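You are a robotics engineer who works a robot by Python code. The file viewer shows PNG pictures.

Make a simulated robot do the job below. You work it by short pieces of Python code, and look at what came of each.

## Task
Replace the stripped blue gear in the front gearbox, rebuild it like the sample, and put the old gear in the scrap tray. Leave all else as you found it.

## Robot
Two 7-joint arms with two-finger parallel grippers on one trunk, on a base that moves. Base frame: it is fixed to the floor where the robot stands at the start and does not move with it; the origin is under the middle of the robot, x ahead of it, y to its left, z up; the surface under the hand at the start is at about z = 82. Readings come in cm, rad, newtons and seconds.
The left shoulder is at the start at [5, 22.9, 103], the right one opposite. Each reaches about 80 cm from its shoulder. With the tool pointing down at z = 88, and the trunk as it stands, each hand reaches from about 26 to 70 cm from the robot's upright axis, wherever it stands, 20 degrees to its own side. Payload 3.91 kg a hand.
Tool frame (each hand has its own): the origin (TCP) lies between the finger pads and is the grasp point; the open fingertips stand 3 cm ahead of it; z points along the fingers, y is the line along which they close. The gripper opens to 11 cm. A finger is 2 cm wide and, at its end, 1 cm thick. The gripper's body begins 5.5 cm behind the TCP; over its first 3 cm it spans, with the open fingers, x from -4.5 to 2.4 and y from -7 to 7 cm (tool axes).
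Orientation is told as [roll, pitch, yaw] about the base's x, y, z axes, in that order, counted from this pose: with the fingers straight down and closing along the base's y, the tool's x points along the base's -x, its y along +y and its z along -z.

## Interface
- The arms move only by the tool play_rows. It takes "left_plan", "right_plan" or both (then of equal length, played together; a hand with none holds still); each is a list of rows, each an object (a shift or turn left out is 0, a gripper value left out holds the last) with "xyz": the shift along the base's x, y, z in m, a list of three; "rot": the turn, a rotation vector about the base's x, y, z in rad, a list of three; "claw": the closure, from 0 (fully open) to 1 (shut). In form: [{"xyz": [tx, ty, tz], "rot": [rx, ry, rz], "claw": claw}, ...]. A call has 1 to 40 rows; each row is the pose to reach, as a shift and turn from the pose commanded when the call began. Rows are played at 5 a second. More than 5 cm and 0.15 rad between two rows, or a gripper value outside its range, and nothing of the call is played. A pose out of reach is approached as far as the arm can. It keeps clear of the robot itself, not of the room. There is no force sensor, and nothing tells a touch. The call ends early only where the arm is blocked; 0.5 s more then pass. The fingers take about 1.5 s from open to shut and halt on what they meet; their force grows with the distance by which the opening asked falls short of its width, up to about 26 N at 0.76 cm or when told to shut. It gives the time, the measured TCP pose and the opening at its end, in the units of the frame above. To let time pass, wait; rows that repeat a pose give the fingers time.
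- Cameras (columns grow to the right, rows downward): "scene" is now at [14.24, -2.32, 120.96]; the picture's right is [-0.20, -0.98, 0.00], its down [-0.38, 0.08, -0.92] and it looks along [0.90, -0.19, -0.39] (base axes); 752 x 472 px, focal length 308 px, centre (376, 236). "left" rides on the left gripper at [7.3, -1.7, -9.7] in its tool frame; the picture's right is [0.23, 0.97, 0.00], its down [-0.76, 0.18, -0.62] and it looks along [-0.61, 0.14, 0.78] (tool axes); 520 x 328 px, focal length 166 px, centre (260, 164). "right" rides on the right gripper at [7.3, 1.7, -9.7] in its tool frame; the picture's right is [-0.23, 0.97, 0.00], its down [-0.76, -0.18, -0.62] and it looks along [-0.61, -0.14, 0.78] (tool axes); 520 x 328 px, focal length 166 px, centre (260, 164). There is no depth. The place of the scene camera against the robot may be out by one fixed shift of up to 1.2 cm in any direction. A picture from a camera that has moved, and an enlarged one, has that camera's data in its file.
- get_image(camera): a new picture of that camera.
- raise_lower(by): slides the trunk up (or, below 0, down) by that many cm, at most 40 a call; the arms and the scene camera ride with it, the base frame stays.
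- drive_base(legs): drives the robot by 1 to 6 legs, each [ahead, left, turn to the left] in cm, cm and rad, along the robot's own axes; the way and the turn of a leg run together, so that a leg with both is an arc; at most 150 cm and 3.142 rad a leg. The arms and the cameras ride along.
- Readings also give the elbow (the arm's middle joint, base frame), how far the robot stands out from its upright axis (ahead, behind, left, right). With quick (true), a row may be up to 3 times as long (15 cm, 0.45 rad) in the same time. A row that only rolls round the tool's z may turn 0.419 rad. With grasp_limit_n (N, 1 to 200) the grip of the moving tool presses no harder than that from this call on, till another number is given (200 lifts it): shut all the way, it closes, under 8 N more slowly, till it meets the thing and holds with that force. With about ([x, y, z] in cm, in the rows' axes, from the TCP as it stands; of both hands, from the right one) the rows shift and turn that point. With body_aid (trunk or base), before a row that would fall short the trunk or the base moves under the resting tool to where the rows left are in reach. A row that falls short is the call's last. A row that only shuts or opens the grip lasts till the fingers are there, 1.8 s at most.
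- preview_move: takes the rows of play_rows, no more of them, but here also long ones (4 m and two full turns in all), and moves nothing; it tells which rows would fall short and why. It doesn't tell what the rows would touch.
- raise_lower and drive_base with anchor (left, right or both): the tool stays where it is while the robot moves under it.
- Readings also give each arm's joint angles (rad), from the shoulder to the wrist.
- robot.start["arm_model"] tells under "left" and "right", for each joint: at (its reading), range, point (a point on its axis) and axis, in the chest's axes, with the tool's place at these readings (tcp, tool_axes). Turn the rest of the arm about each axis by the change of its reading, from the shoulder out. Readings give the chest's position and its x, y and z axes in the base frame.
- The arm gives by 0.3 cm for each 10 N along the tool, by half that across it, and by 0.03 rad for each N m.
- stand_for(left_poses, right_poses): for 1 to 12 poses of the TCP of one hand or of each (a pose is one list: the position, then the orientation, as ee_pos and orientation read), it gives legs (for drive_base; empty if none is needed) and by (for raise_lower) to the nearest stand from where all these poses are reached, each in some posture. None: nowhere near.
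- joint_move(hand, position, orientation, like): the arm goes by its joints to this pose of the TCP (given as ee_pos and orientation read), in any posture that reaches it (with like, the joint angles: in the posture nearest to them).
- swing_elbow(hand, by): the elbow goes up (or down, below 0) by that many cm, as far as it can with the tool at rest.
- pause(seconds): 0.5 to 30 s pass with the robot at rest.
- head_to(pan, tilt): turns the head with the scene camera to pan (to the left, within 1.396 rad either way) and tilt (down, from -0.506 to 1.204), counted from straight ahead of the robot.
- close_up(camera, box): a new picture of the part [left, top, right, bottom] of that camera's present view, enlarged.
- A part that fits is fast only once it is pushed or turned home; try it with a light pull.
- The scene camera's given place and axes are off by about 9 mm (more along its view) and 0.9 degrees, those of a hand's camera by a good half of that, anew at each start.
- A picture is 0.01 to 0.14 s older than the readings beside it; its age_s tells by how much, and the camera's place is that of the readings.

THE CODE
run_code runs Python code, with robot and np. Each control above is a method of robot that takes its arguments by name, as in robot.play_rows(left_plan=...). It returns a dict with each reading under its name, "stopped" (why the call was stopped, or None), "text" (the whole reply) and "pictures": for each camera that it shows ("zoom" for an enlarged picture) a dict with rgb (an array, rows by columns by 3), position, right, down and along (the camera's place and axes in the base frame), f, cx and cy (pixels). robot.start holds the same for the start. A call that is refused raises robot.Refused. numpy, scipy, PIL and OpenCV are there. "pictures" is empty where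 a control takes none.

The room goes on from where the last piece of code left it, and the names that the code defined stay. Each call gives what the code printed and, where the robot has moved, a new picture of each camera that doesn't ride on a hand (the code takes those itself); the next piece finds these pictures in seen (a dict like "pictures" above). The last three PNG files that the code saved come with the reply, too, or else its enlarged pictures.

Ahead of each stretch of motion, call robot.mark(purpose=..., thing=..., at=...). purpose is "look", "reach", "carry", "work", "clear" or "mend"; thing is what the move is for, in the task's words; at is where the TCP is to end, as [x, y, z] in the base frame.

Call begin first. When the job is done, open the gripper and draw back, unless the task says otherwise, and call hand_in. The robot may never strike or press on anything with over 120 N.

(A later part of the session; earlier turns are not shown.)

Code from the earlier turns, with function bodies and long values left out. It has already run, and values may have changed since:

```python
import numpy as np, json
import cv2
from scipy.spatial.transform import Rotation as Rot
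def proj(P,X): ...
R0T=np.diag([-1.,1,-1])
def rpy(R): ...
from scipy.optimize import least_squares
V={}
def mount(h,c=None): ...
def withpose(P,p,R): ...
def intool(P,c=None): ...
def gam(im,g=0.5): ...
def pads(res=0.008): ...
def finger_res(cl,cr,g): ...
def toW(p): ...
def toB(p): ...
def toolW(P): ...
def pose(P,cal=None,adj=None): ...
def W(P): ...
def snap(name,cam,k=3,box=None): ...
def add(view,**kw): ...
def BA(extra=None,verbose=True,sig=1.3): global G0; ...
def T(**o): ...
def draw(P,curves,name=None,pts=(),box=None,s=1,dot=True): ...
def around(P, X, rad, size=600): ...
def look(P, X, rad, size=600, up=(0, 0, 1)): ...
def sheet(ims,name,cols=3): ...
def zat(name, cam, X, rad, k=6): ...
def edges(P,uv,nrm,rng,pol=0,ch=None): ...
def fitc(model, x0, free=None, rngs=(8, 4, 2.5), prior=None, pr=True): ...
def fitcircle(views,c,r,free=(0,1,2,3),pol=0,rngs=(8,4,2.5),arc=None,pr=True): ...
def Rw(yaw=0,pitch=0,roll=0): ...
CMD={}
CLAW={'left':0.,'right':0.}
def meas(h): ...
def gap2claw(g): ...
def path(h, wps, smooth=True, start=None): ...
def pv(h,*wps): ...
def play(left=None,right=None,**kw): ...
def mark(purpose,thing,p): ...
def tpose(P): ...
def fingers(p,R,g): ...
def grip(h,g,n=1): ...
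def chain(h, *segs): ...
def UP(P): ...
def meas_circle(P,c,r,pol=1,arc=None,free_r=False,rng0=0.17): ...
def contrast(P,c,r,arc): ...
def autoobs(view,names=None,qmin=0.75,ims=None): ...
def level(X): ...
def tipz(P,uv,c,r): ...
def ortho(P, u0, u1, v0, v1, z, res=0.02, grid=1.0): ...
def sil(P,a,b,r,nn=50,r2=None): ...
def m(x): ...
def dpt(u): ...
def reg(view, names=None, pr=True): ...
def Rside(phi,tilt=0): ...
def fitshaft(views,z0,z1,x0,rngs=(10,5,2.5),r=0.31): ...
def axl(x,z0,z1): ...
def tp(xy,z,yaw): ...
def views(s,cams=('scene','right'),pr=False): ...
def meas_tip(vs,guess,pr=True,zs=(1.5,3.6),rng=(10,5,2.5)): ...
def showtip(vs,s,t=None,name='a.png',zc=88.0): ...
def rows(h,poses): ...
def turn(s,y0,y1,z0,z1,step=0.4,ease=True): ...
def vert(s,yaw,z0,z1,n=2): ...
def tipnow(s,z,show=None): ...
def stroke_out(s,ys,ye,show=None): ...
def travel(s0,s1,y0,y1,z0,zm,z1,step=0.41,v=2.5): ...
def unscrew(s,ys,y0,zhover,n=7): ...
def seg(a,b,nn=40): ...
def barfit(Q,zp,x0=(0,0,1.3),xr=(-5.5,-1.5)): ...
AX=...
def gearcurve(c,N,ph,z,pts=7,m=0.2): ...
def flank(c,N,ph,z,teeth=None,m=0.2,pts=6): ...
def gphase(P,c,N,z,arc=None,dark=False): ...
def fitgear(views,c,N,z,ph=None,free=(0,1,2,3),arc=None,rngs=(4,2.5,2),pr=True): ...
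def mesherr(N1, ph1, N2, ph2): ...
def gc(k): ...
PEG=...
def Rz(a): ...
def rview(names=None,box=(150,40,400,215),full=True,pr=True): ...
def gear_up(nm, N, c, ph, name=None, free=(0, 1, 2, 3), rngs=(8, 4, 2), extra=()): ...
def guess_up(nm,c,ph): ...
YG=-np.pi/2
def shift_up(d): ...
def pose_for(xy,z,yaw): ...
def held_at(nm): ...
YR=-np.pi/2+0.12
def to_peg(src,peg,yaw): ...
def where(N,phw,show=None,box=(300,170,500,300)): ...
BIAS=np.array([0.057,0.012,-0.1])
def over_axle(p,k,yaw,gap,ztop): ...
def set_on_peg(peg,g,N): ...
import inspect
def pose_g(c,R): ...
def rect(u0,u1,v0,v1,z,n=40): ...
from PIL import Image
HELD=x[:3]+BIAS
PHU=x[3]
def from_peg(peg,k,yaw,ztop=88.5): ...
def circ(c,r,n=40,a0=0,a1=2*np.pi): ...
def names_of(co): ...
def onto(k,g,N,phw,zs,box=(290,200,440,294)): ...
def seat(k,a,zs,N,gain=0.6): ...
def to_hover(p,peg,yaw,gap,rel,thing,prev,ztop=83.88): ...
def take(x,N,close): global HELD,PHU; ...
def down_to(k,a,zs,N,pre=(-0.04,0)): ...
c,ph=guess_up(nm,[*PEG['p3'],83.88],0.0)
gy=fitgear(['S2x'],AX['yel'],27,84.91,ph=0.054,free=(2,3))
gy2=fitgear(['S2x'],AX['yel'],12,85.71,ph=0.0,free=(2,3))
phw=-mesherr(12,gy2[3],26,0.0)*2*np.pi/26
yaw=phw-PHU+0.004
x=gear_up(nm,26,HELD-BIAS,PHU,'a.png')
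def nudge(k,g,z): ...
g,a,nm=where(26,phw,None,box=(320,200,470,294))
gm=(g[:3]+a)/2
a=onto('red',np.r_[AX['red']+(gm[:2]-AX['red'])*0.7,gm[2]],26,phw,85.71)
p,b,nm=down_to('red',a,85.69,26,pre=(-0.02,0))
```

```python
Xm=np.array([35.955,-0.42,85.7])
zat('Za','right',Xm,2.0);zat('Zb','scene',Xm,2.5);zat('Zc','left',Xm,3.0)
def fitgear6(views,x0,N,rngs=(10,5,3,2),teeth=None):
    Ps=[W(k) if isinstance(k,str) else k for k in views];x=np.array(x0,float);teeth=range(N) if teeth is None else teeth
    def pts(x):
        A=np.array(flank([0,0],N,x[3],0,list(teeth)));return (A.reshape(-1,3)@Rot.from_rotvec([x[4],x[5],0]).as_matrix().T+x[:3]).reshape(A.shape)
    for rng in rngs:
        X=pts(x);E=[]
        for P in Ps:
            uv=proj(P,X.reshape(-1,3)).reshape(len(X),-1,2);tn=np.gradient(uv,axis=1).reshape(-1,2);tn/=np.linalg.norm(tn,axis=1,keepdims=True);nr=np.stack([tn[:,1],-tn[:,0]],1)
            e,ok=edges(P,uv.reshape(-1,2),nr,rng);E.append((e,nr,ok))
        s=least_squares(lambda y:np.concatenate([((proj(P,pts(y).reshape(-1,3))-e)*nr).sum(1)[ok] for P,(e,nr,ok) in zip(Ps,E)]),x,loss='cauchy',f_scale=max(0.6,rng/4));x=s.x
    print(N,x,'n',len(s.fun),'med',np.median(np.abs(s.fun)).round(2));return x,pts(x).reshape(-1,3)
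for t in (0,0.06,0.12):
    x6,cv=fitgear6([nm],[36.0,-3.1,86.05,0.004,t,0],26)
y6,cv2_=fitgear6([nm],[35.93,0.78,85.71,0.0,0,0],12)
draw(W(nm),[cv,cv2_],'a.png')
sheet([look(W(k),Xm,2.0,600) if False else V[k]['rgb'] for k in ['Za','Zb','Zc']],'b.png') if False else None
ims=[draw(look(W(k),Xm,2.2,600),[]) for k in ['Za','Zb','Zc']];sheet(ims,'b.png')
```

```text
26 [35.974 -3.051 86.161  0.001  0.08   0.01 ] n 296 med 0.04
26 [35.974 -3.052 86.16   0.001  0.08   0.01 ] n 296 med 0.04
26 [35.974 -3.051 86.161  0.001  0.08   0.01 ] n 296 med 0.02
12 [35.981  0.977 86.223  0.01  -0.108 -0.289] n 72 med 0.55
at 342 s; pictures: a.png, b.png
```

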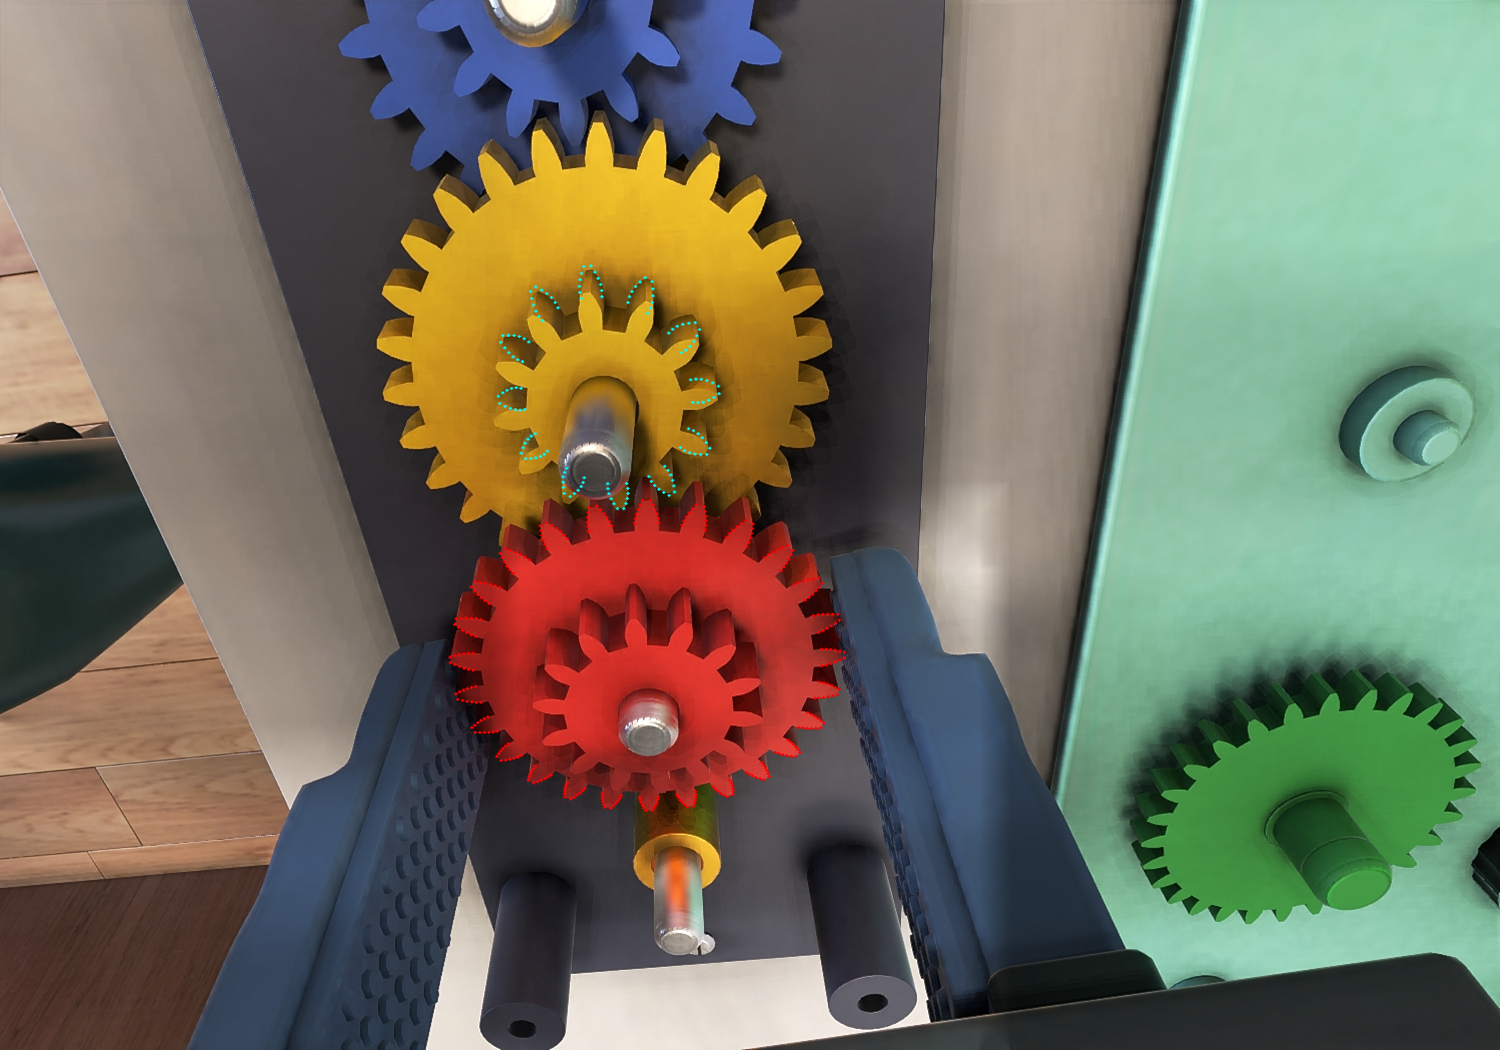

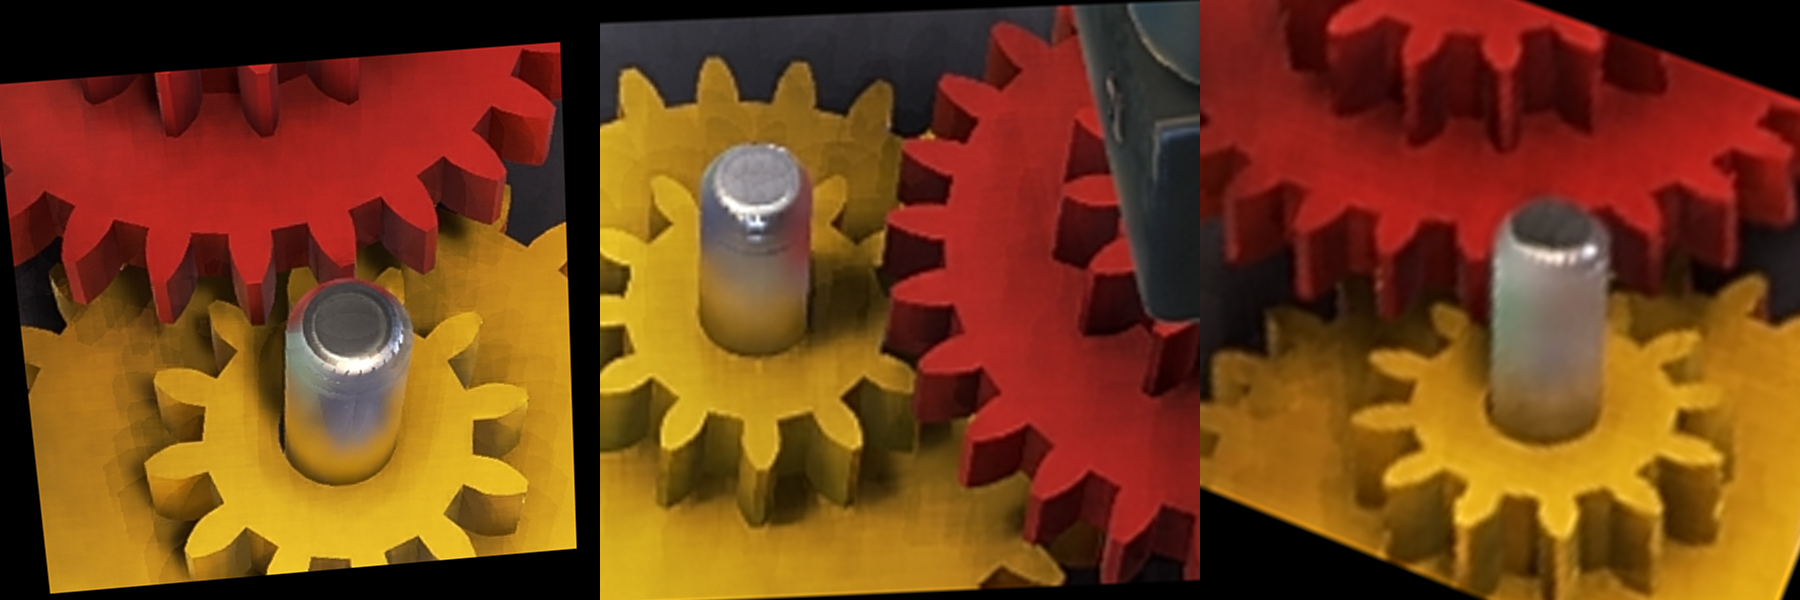

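```python
snap('S3x','scene',6,[320,200,470,294]);autoobs('S3x');reg('S3x')
y27,_=fitgear6([nm],[35.9,0.78,84.93,0.053,0,0],27,rngs=(5,3,2),teeth=[i for i in range(27) if np.sin(0.053+2*np.pi*i/27)>-0.6])
y27s,_=fitgear6([nm,'S3x'],y27,27,rngs=(3,2),teeth=[i for i in range(27) if np.sin(0.053+2*np.pi*i/27)>-0.6])
y12=fitgear([nm],y27[:2],12,y27[2]+0.8,ph=0.0,free=(0,1,3),rngs=(3,2),arc=(np.pi/2,2.2))
import matplotlib
im=np.full((900,1200,3),255,np.uint8)
def tv(c,N,ph,col):
    for fl in flank(c,N,ph,0,list(range(N))):
        q=np.array(fl);uv=np.c_[600+(q[:,0]-35.95)*400,450-(q[:,1]+0.42)*400].astype(np.int32);cv2.polylines(im,[uv],False,col,2)
tv(y12[:2],12,y12[3],(200,160,0))
cb=x6[:3]+Rot.from_rotvec([x6[4],x6[5],0]).apply([0,0,-0.6]);print(cb)
tv(cb[:2],26,x6[3],(220,0,0))
Image.fromarray(im).save('a.png')
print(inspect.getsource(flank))
```

```text
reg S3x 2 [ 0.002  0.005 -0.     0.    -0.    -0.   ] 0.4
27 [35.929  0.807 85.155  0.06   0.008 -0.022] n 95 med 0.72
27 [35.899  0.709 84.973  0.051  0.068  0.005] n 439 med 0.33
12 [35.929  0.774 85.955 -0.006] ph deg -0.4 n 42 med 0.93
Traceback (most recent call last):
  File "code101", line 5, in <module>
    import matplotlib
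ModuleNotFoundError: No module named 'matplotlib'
at 342 s; pictures: 2068_zoom.png, 2069_zoom.png, 2070_zoom.png
```

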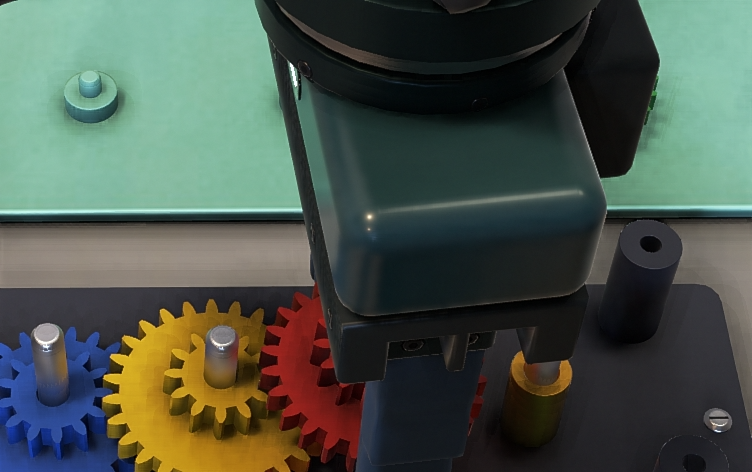

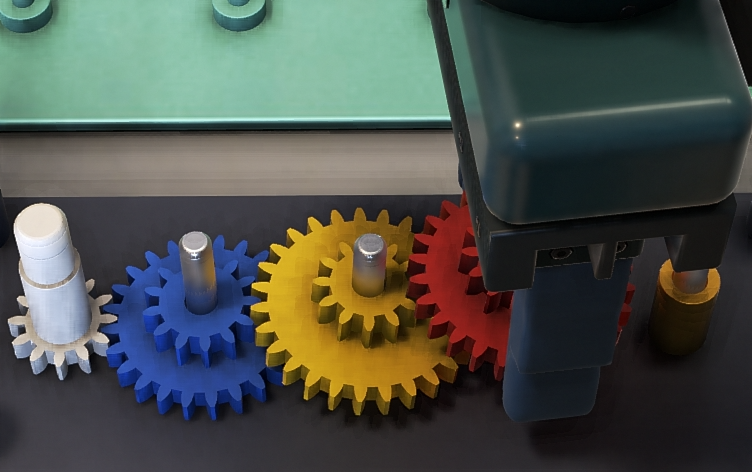

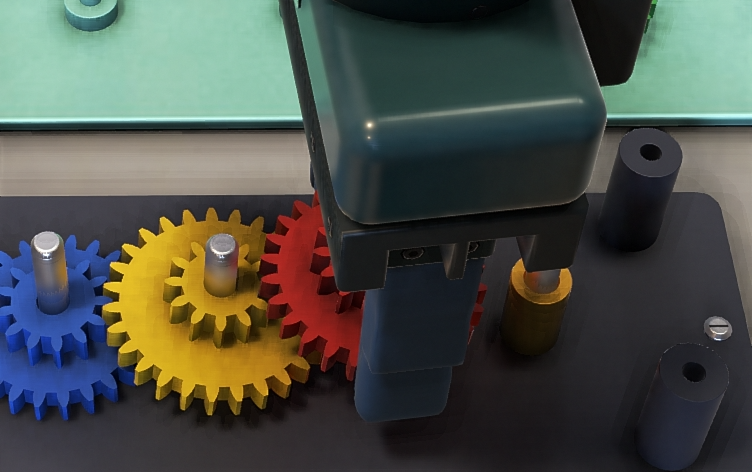

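```python
T27=[i for i in range(27) if np.sin(0.053+2*np.pi*i/27)>-0.6]
y27,cy=fitgear6([nm,'S3x'],y27s,27,rngs=(6,4,3,2),teeth=T27)
y27h,cy=fitgear6([nm],y27,27,rngs=(4,3,2),teeth=T27)
Ry=Rot.from_rotvec([y27h[4],y27h[5],0]);c12=y27h[:3]+Ry.apply([0,0,0.8])
y12,cy2=fitgear6([nm],[*c12,y27h[3]-0.056,y27h[4],y27h[5]],12,rngs=(3,2),teeth=[0,1,2,3,4,5,6,7,11]);print(c12)
x6b,cv=fitgear6([nm,'S3x'],x6,26,rngs=(4,3,2))
im=np.full((700,1200,3),255,np.uint8)
def tv(c,N,ph,col):
    for fl in flank(c,N,ph,0,list(range(N))):
        q=np.array(fl);uv=np.c_[600+(q[:,0]-35.95)*400,350-(q[:,1]+0.42)*400].astype(np.int32);cv2.polylines(im,[uv],False,col,2)
tv(c12[:2],12,y27h[3]-0.056,(200,160,0))
cb=x6[:3]+Rot.from_rotvec([x6[4],x6[5],0]).apply([0,0,-0.6]);print(cb)
tv(cb[:2],26,x6[3],(220,0,0))
Image.fromarray(im).save('a.png')
draw(W(nm),[cv,cy,cy2],'b.png')
```

```text
27 [35.899  0.709 84.974  0.051  0.068  0.005] n 438 med 0.26
27 [35.912  0.729 85.036  0.052  0.077  0.005] n 211 med 0.03
12 [35.917  0.675 85.844 -0.006  0.077  0.004] n 102 med 0.27
[35.915  0.668 85.834]
26 [35.967 -3.095 86.095  0.002  0.076  0.01 ] n 465 med 0.26
[35.968 -3.003 85.563]
at 342 s; pictures: a.png, b.png
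```

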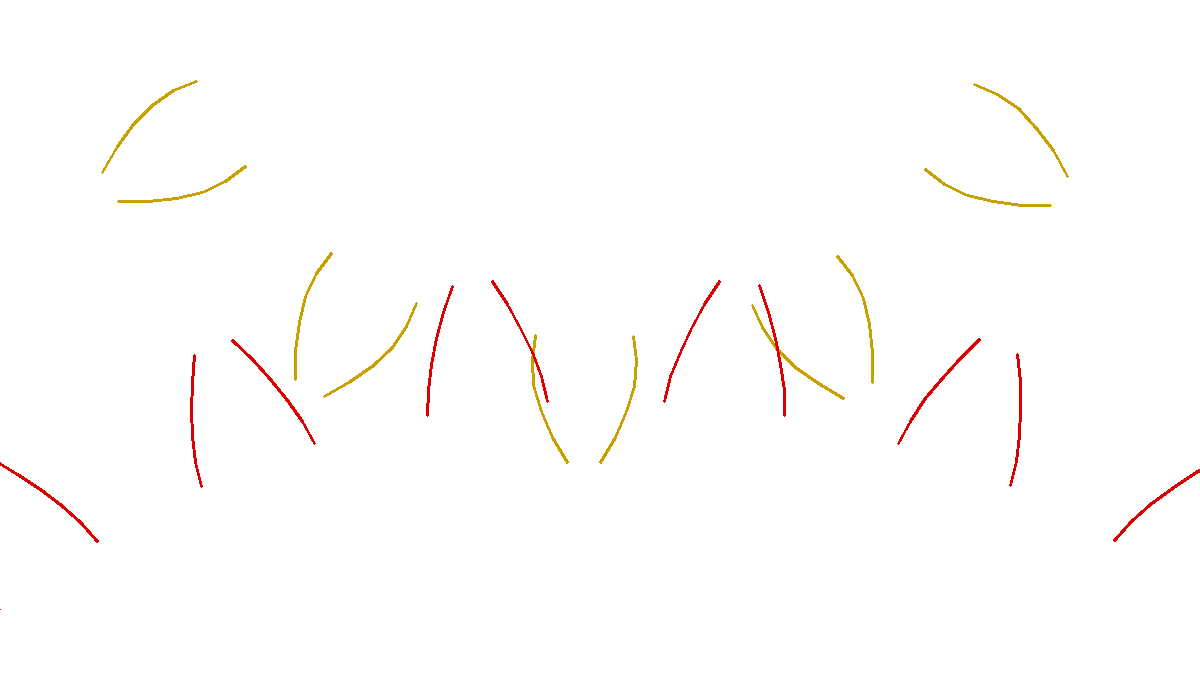

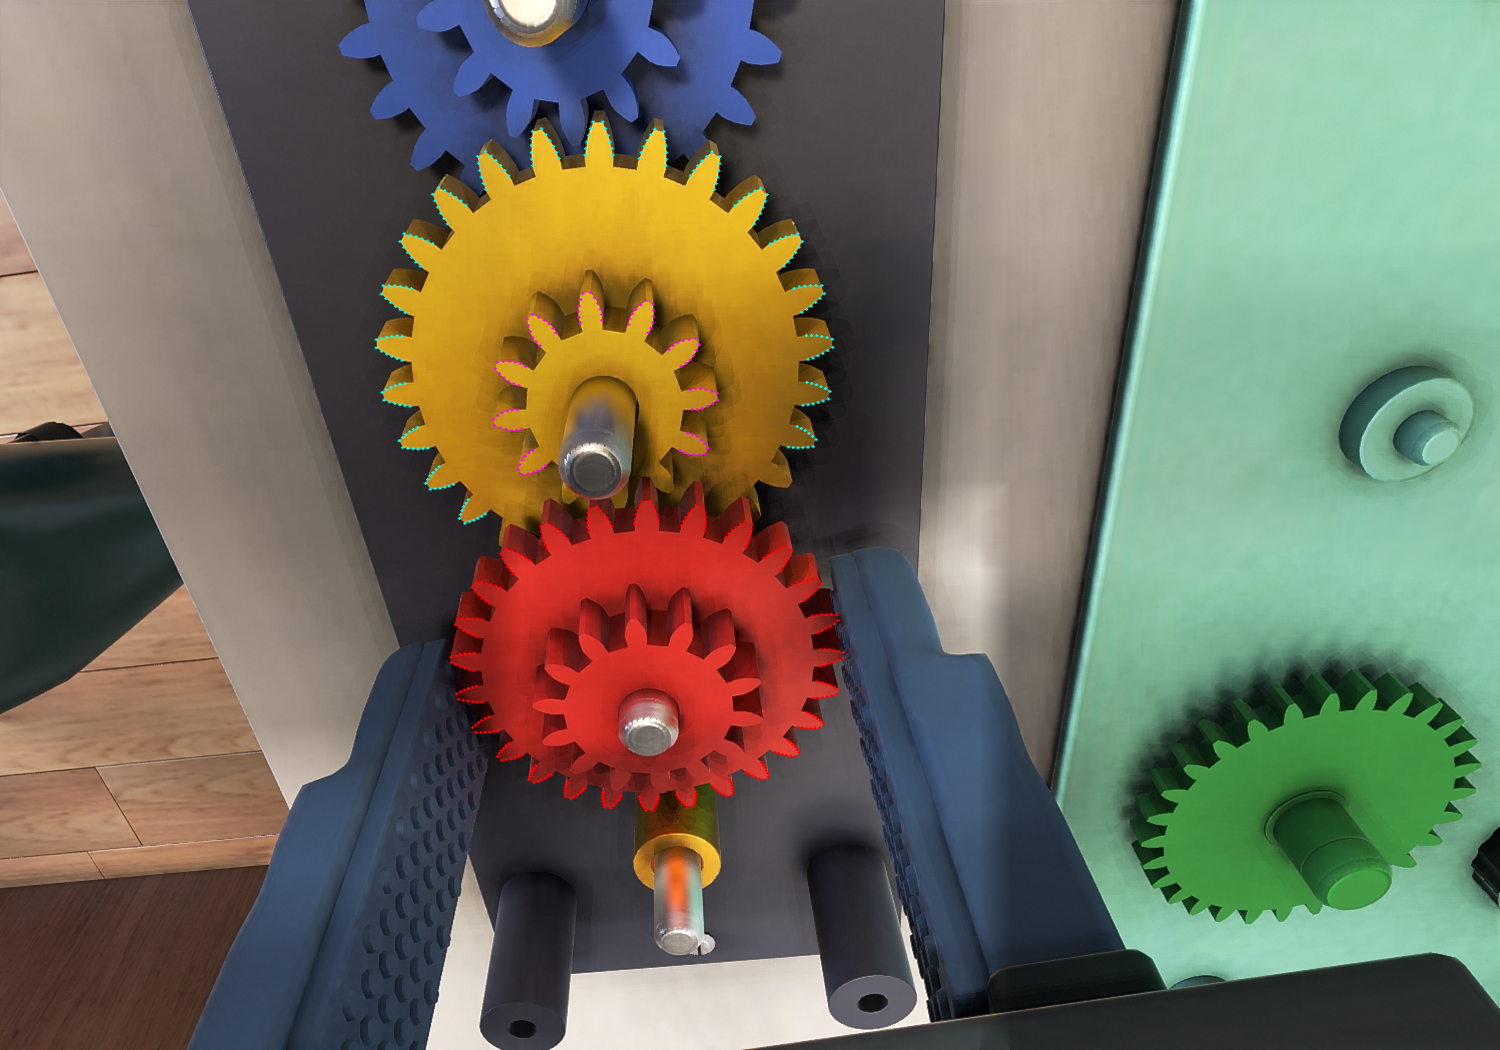

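```python
mark('work','red gear into mesh',CMD['right'][0])
p=CMD['right'][0].copy();p[2]=88.68;p[0]-=0.02;p[1]+=0.03
R=Rz(0.023)@CMD['right'][1]
play(right=chain('right',[dict(p=p,R=R,v=0.4)]))
def topview(A,B,mid,name):
    im=np.full((500,1200,3),255,np.uint8)
    for (c,N,ph),col in ((A,(200,160,0)),(B,(220,0,0))):
        for fl in flank(c,N,ph,0,list(range(N))):
            q=np.array(fl);uv=np.c_[600+(q[:,0]-mid[0])*400,250-(q[:,1]-mid[1])*400].astype(np.int32);cv2.polylines(im,[uv],False,col,2)
    Image.fromarray(im).save(name)
def meshgap(c1,N1,ph1,c2,N2,ph2):
    # sideways offset (cm) of gear 2's teeth from the middle of gear 1's gaps; + = turn gear 2 negative
    a=np.arctan2(c1[1]-c2[1],c1[0]-c2[0])-np.pi/2
    return mesherr(N1,ph1-a,N2,ph2-a)*0.2*np.pi
nm=rview()
yA,cy=fitgear6([nm],[35.91,0.77,85.0,0.052,0.01,0],27,rngs=(10,6,3,2),teeth=T27)
xA,cv=fitgear6([nm],x6+[0,0,0.2,0.023,0,0],26)
c12=yA[:3]+Rot.from_rotvec([yA[4],yA[5],0]).apply([0,0,0.8]);cb=xA[:3]+Rot.from_rotvec([xA[4],xA[5],0]).apply([0,0,-0.6])
print(c12,cb,meshgap(c12,12,yA[3]-0.057,cb,26,xA[3]))
topview((c12[:2],12,yA[3]-0.057),(cb[:2],26,xA[3]),(35.95,-0.42),'a.png');draw(W(nm),[cv,cy],'b.png')
```

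```text
t343.0 right n2 at [35.92 -3.05 88.58] rpy [-0.003 -0.004 -1.426] err [ 0.01 -0.07 -0.1 ] [-0.004  0.002 -0.001] gap 5.41 q [1.56, 0.396, -1.63, 1.981, -1.602, 1.522, -0.131] H 109.61
R135 ['postFR', 'postBR', 'h2', 'h3', 'h4'] tool [35.936 -3.04  88.622] [-0.004 -0.003 -1.425] vs cmd [ 0.027 -0.06  -0.058]
27 [35.903  0.818 85.008  0.047  0.002 -0.001] n 214 med 0.06
26 [35.932 -2.957 86.311  0.027  0.051  0.014] n 300 med 0.04
[35.902  0.817 85.808] [35.923 -2.927 85.712] 0.03854546365213695
at 343 s; pictures: scene, a.png, b.png
```

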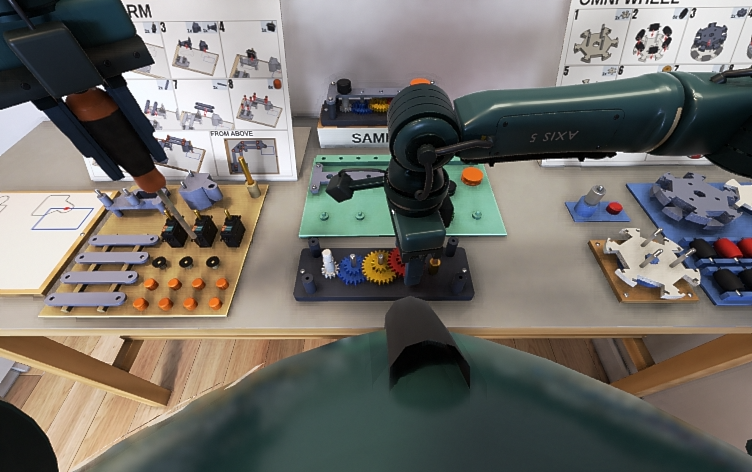

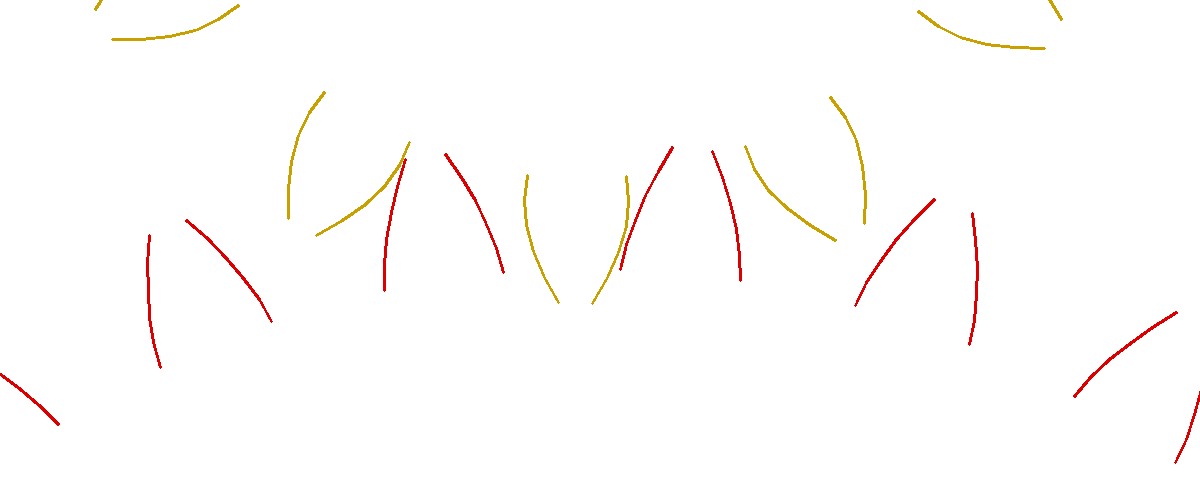

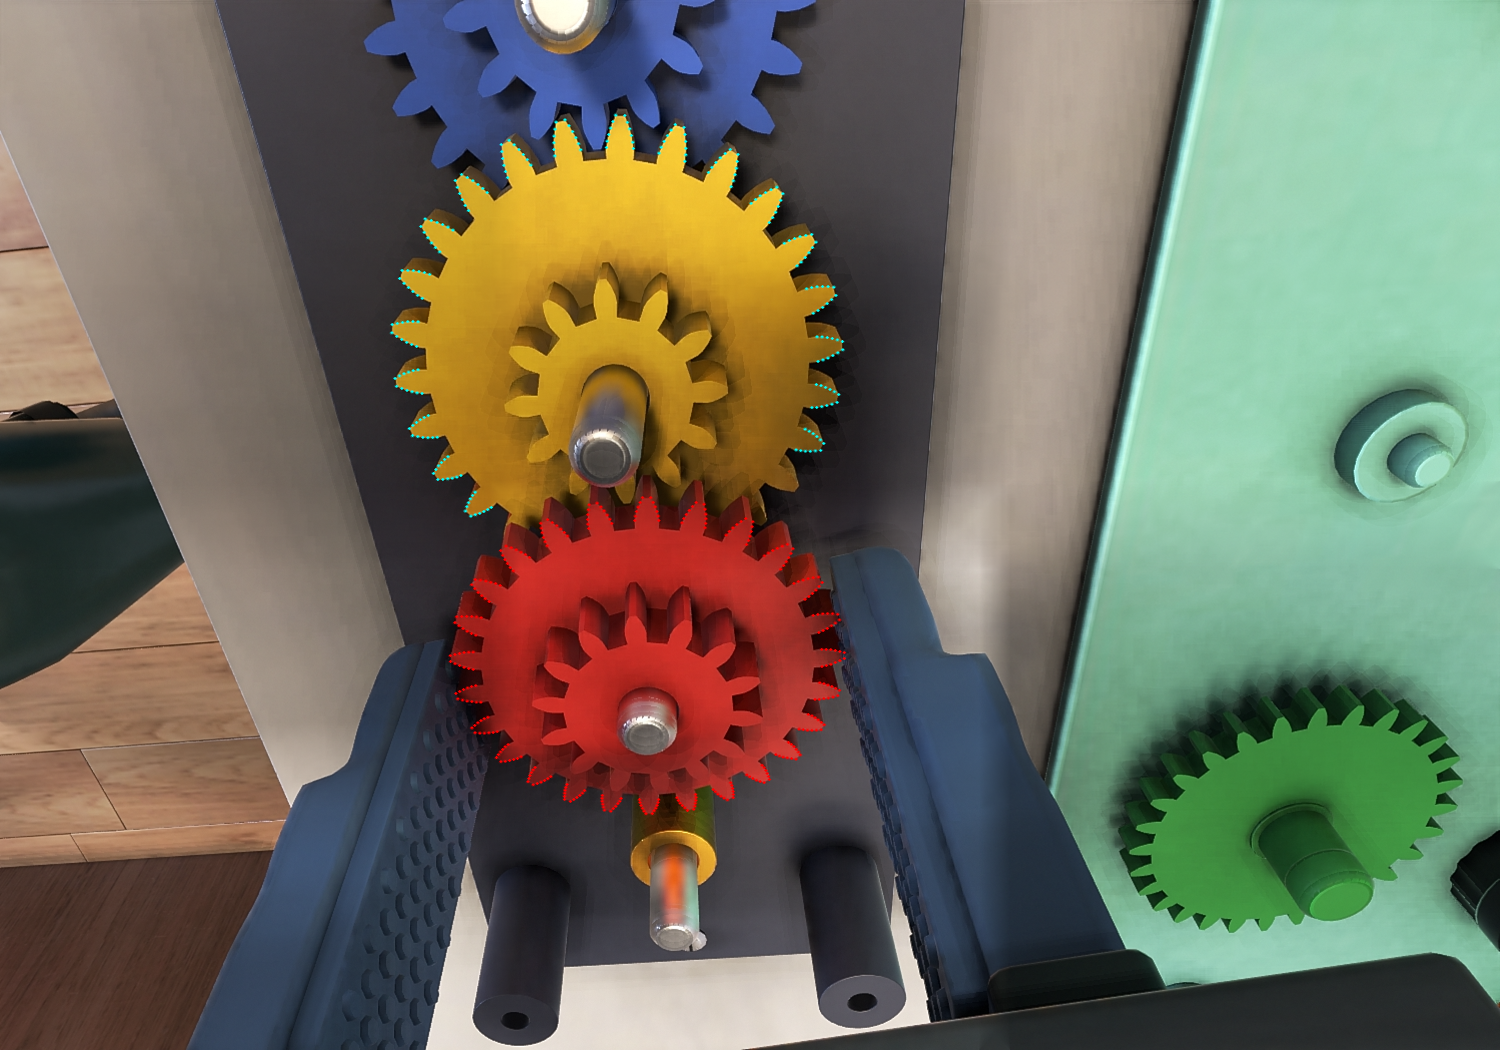

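```python
p=CMD['right'][0].copy();p[2]=88.09;p[1]-=0.02
R=Rz(-0.006)@CMD['right'][1]
play(right=[(p+[0,0,0.4],R,CLAW['right']),(p+[0,0,0.2],R,CLAW['right']),(p,R,CLAW['right'])])
nm=rview()
yA,cy=fitgear6([nm],yA,27,rngs=(10,6,3,2),teeth=T27)
xA,cv=fitgear6([nm],xA+[0.02,-0.03,-0.5,-0.006,-0.02,0],26)
draw(W(nm),[cv,cy],'b.png')
```

```text
t344.0 right n3 at [35.91 -3.01 88.09] rpy [-0.001 -0.005 -1.434] err [ 0.   -0.01  0.  ] [-0.005  0.    -0.003] gap 5.41 q [1.553, 0.393, -1.637, 1.976, -1.613, 1.517, -0.124] H 109.62
R136 ['postBR', 'h2', 'h3', 'h4', 'postFR'] tool [35.947 -2.992 88.163] [-0.002 -0.005 -1.433] vs cmd [0.039 0.008 0.073]
27 [35.911  0.834 84.996  0.045  0.001 -0.   ] n 214 med 0.03
26 [35.946 -2.909 85.851  0.02   0.026  0.008] n 298 med 0.04
at 344 s; pictures: scene, b.png
```

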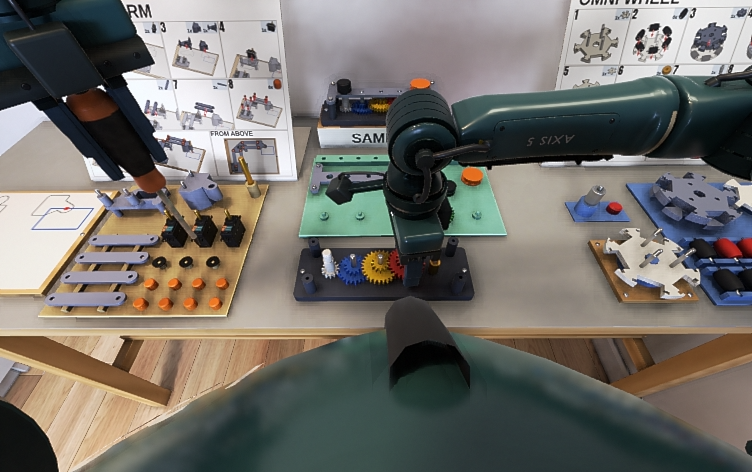

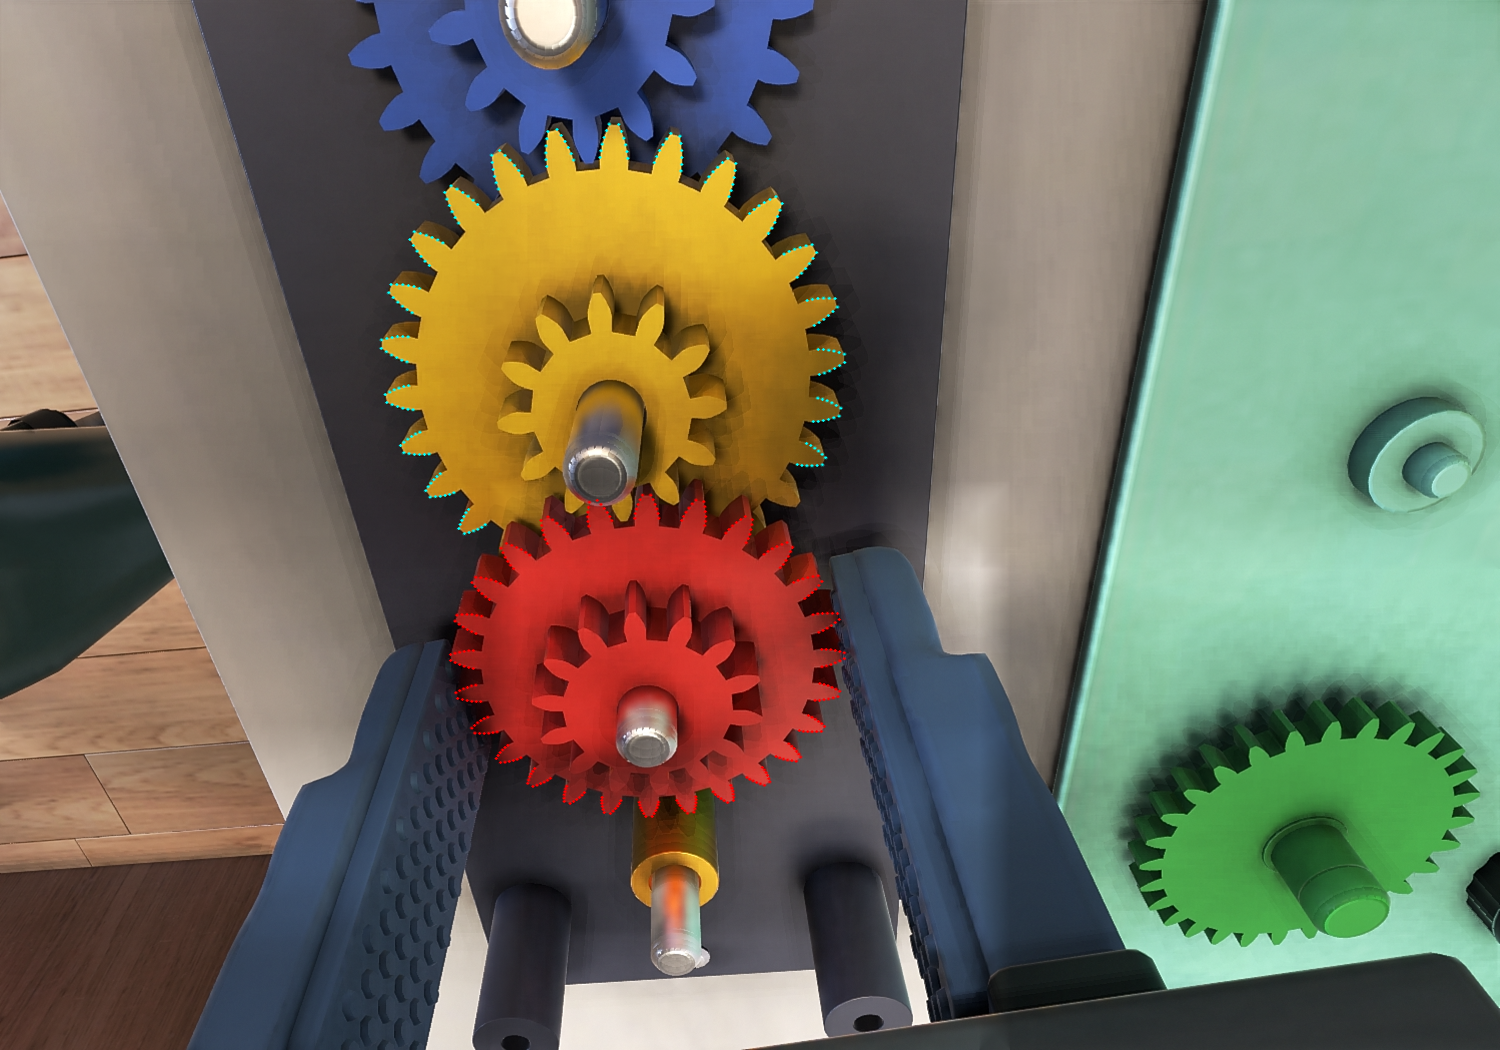

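```python
to_hover(CMD['right'][0].copy(),'p4',YG,7.0,6.6,'green gear','red gear')
nm=rview()
c,ph=guess_up(nm,[*PEG['p4'],83.88],0.111)
x=gear_up(nm,28,c-BIAS,ph);print(x,x[:3]+BIAS,c,ph)
snap('S4x','scene',6,[330,215,455,293]);autoobs('S4x');reg('S4x')
gr=fitgear(['S4x'],AX['red'],26,85.71,ph=0.02,free=(0,1,3));gr2=fitgear(['S4x'],AX['red'],14,86.51,ph=0.243,free=(0,1,3))
gr6,_=fitgear6(['S4x'],[*gr,0,0],26,rngs=(3,2))
draw(W('S4x'),[gearcurve(gr[:2],26,gr[3],gr[2]),gearcurve(gr2[:2],14,gr2[3],gr2[2])],'c.png')
assert np.abs(gr[:2]-AX['red']).max()<0.12 and np.abs(x[:3]+BIAS-c).max()<0.2
take(x,28,5.0)
phw=0.111-meshgap(gr2,14,gr2[3],AX['grn'],28,0.111)/2.8;yaw=phw-PHU+0.002;print(phw,yaw,YG,meshgap(gr2,14,gr2[3],AX['grn'],28,phw))
assert abs(yaw-YG)<0.06
mark('carry','green gear onto its axle',pose_for(AX['grn'],86.51,yaw)['p'])
from_peg('p4','grn',yaw,88.55)
g,a,nm=where(28,phw,'b.png',box=(340,200,490,294))
x=gear_up(nm,28,HELD-BIAS,PHU,'a.png');print(x[:3]+BIAS,HELD)
print('axle',AX['grn'])
```

```text
t344.6 right n1 at [35.92 -2.84 88.  ] rpy [ 0.     0.004 -1.433] err [ 0.01  0.16 -0.09] [ 0.004  0.001 -0.002] gap 6.62 q [1.548, 0.394, -1.635, 1.977, -1.616, 1.508, -0.124] H 109.69
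t347.1 right n11 at [47.76 -9.17 88.06] rpy [ 0.004  0.002 -1.573] err [ 0.01  0.08 -0.02] [ 0.002 -0.004 -0.002] gap 7.02 q [1.539, 0.49, -1.611, 1.628, -1.604, 1.513, -0.429] H 109.69
R137 ['postBR', 'h1', 'h2', 'h3', 'h4', 'postFR'] tool [47.696 -9.242 88.091] [ 0.003  0.003 -1.573] vs cmd [-0.049  0.008  0.011]
28 [ 0.039  0.035 -4.105  1.684] ph deg 96.5 n 325 med 0.23
[ 0.039  0.035 -4.105  1.684] [ 0.096  0.047 -4.205] [ 0.019  0.038 -4.211] 1.6841542626068329
26 [35.949 -2.944 85.71   0.019] ph deg 1.1 n 299 med 0.27
14 [35.947 -2.945 86.51   0.243] ph deg 13.9 n 118 med 0.25
26 [35.699 -2.903 86.088  0.019 -0.     0.   ] n 305 med 0.19
t348.6 right n3 at [47.92 -9.36 86.34] rpy [ 0.004  0.001 -1.573] err [ 0.13 -0.03  0.01] [ 0.001 -0.004 -0.002] gap 5.84 q [1.51, 0.489, -1.627, 1.618, -1.632, 1.485, -0.435] H 109.69
R138 ['postBR'] tool [47.775 -9.357 86.288] [ 0.004  0.001 -1.573] vs cmd [-0.013 -0.02  -0.037]
28 [-0.077  0.014 -2.323  1.688] ph deg 96.7 n 318 med 0.2
held [-0.02   0.026 -2.423] 1.688462856363442
0.09851785688525234 -1.5879449994781898 -1.5707963267948966 -2.7902947984069054e-16
t351.2 right n11 at [35.96 -7.28 90.89] rpy [-0.002  0.002 -1.589] err [ 0.05 -0.04 -0.08] [ 0.002  0.002 -0.001] gap 5.84 q [1.593, 0.545, -1.587, 2.072, -1.555, 1.555, -0.028] H 109.73
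R139 ['h4'] tool [36.007 -7.324 90.884] [-0.002  0.002 -1.588] vs cmd [ 0.098 -0.089 -0.089]
held by hand cam [36.028 -7.3   88.461] with scene [36.004 -7.283 88.499  0.101]
28 [-0.079  0.013 -2.322  1.688] ph deg 96.7 n 307 med 0.21
[-0.022  0.025 -2.422] [-0.02   0.026 -2.423]
axle [35.935 -7.216]
at 351 s; pictures: scene, c.png, b.png, a.png
```

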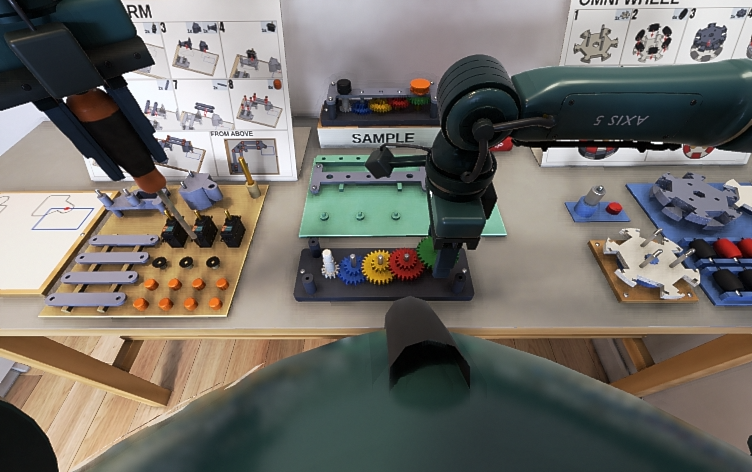

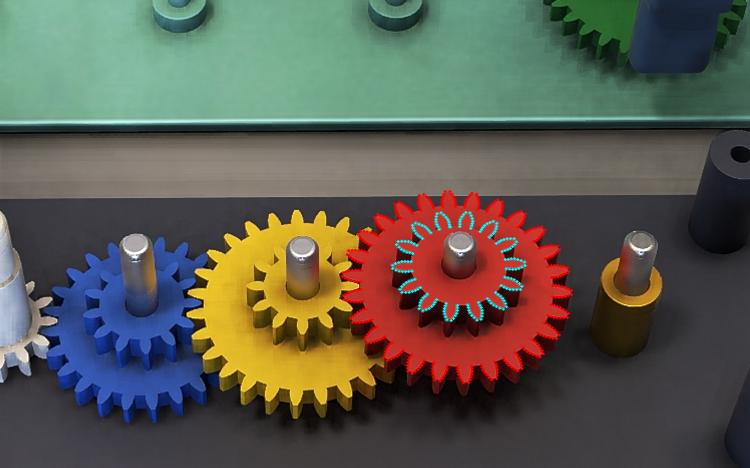

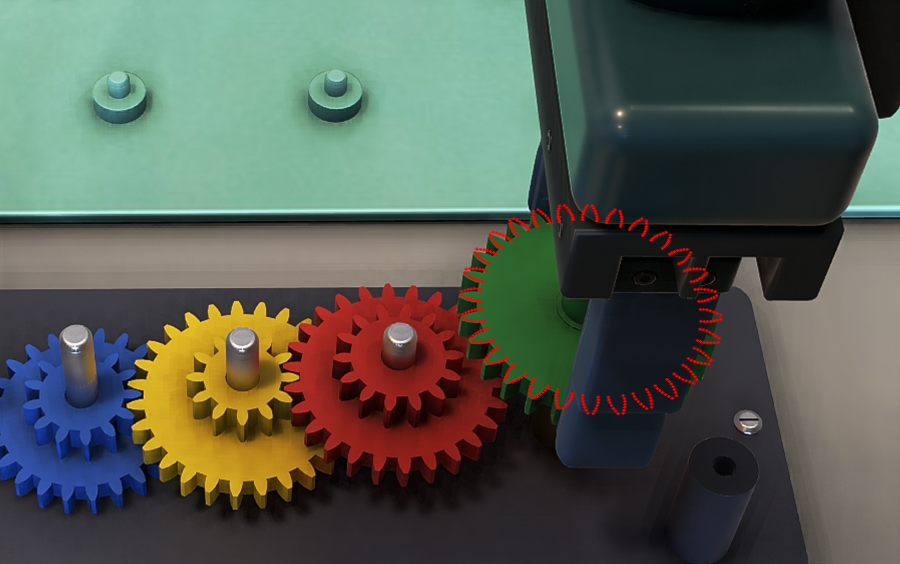

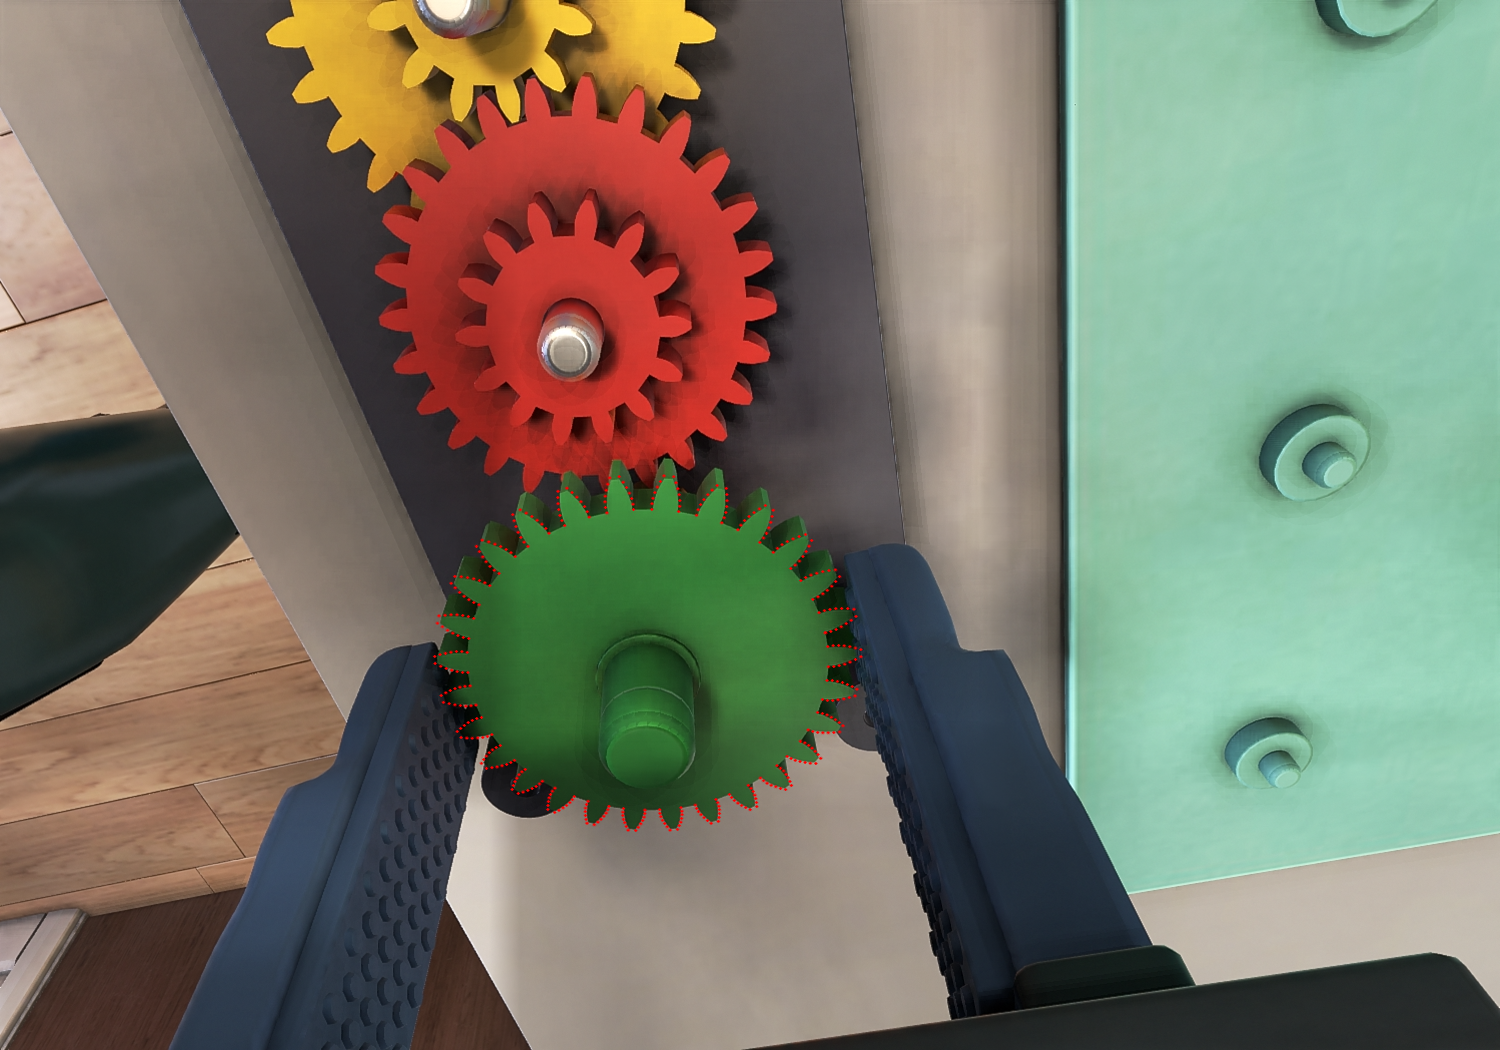

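```python
gm=(g[:3]+a)/2
p=CMD['right'][0];d=(AX['grn']-gm[:2])*0.7
play(right=chain('right',[dict(p=p+[*d,88.3-gm[2]],v=0.4),dict(p=p+[*d,87.35-gm[2]],v=0.4)]))
nm=rview();a=held_at(nm);print(a)
rA,cy=fitgear6([nm],[35.95,-2.92,85.8,0.019,0,0],26,rngs=(8,5,3,2),teeth=[i for i in range(26) if np.sin(0.02+2*np.pi*i/26)>-0.6])
gA,cv=fitgear6([nm],[*(a+[0,0.05,0.1]),0.101,0,0],28)
c14=rA[:3]+Rot.from_rotvec([rA[4],rA[5],0]).apply([0,0,0.8]);cb=gA[:3]+Rot.from_rotvec([gA[4],gA[5],0]).apply([0,0,-0.6])
mg=meshgap(c14,14,rA[3]+0.224,cb,28,gA[3]);print(c14,cb,mg)
topview((c14[:2],14,rA[3]+0.224),(cb[:2],28,gA[3]),(35.95,-4.4),'a.png');draw(W(nm),[cv,cy],'b.png')
```

```text
t352.6 right n5 at [35.86 -7.19 89.72] rpy [-0.002  0.002 -1.587] err [ 0.   -0.   -0.12] [0.002 0.002 0.001] gap 5.84 q [1.571, 0.543, -1.604, 2.07, -1.585, 1.539, -0.028] H 109.73
R140 ['postFR', 'h4'] tool [35.899 -7.211 89.812] [-0.001  0.002 -1.587] vs cmd [ 0.047 -0.028 -0.03 ]
[35.922 -7.186 87.389]
26 [35.969 -2.936 85.782  0.018 -0.001  0.001] n 211 med 0.23
28 [35.911 -7.126 87.494  0.102  0.001  0.002] n 311 med 0.23
[35.97  -2.936 86.582] [35.91  -7.125 86.894] 0.055248776457849175
at 353 s; pictures: scene, a.png, b.png
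```

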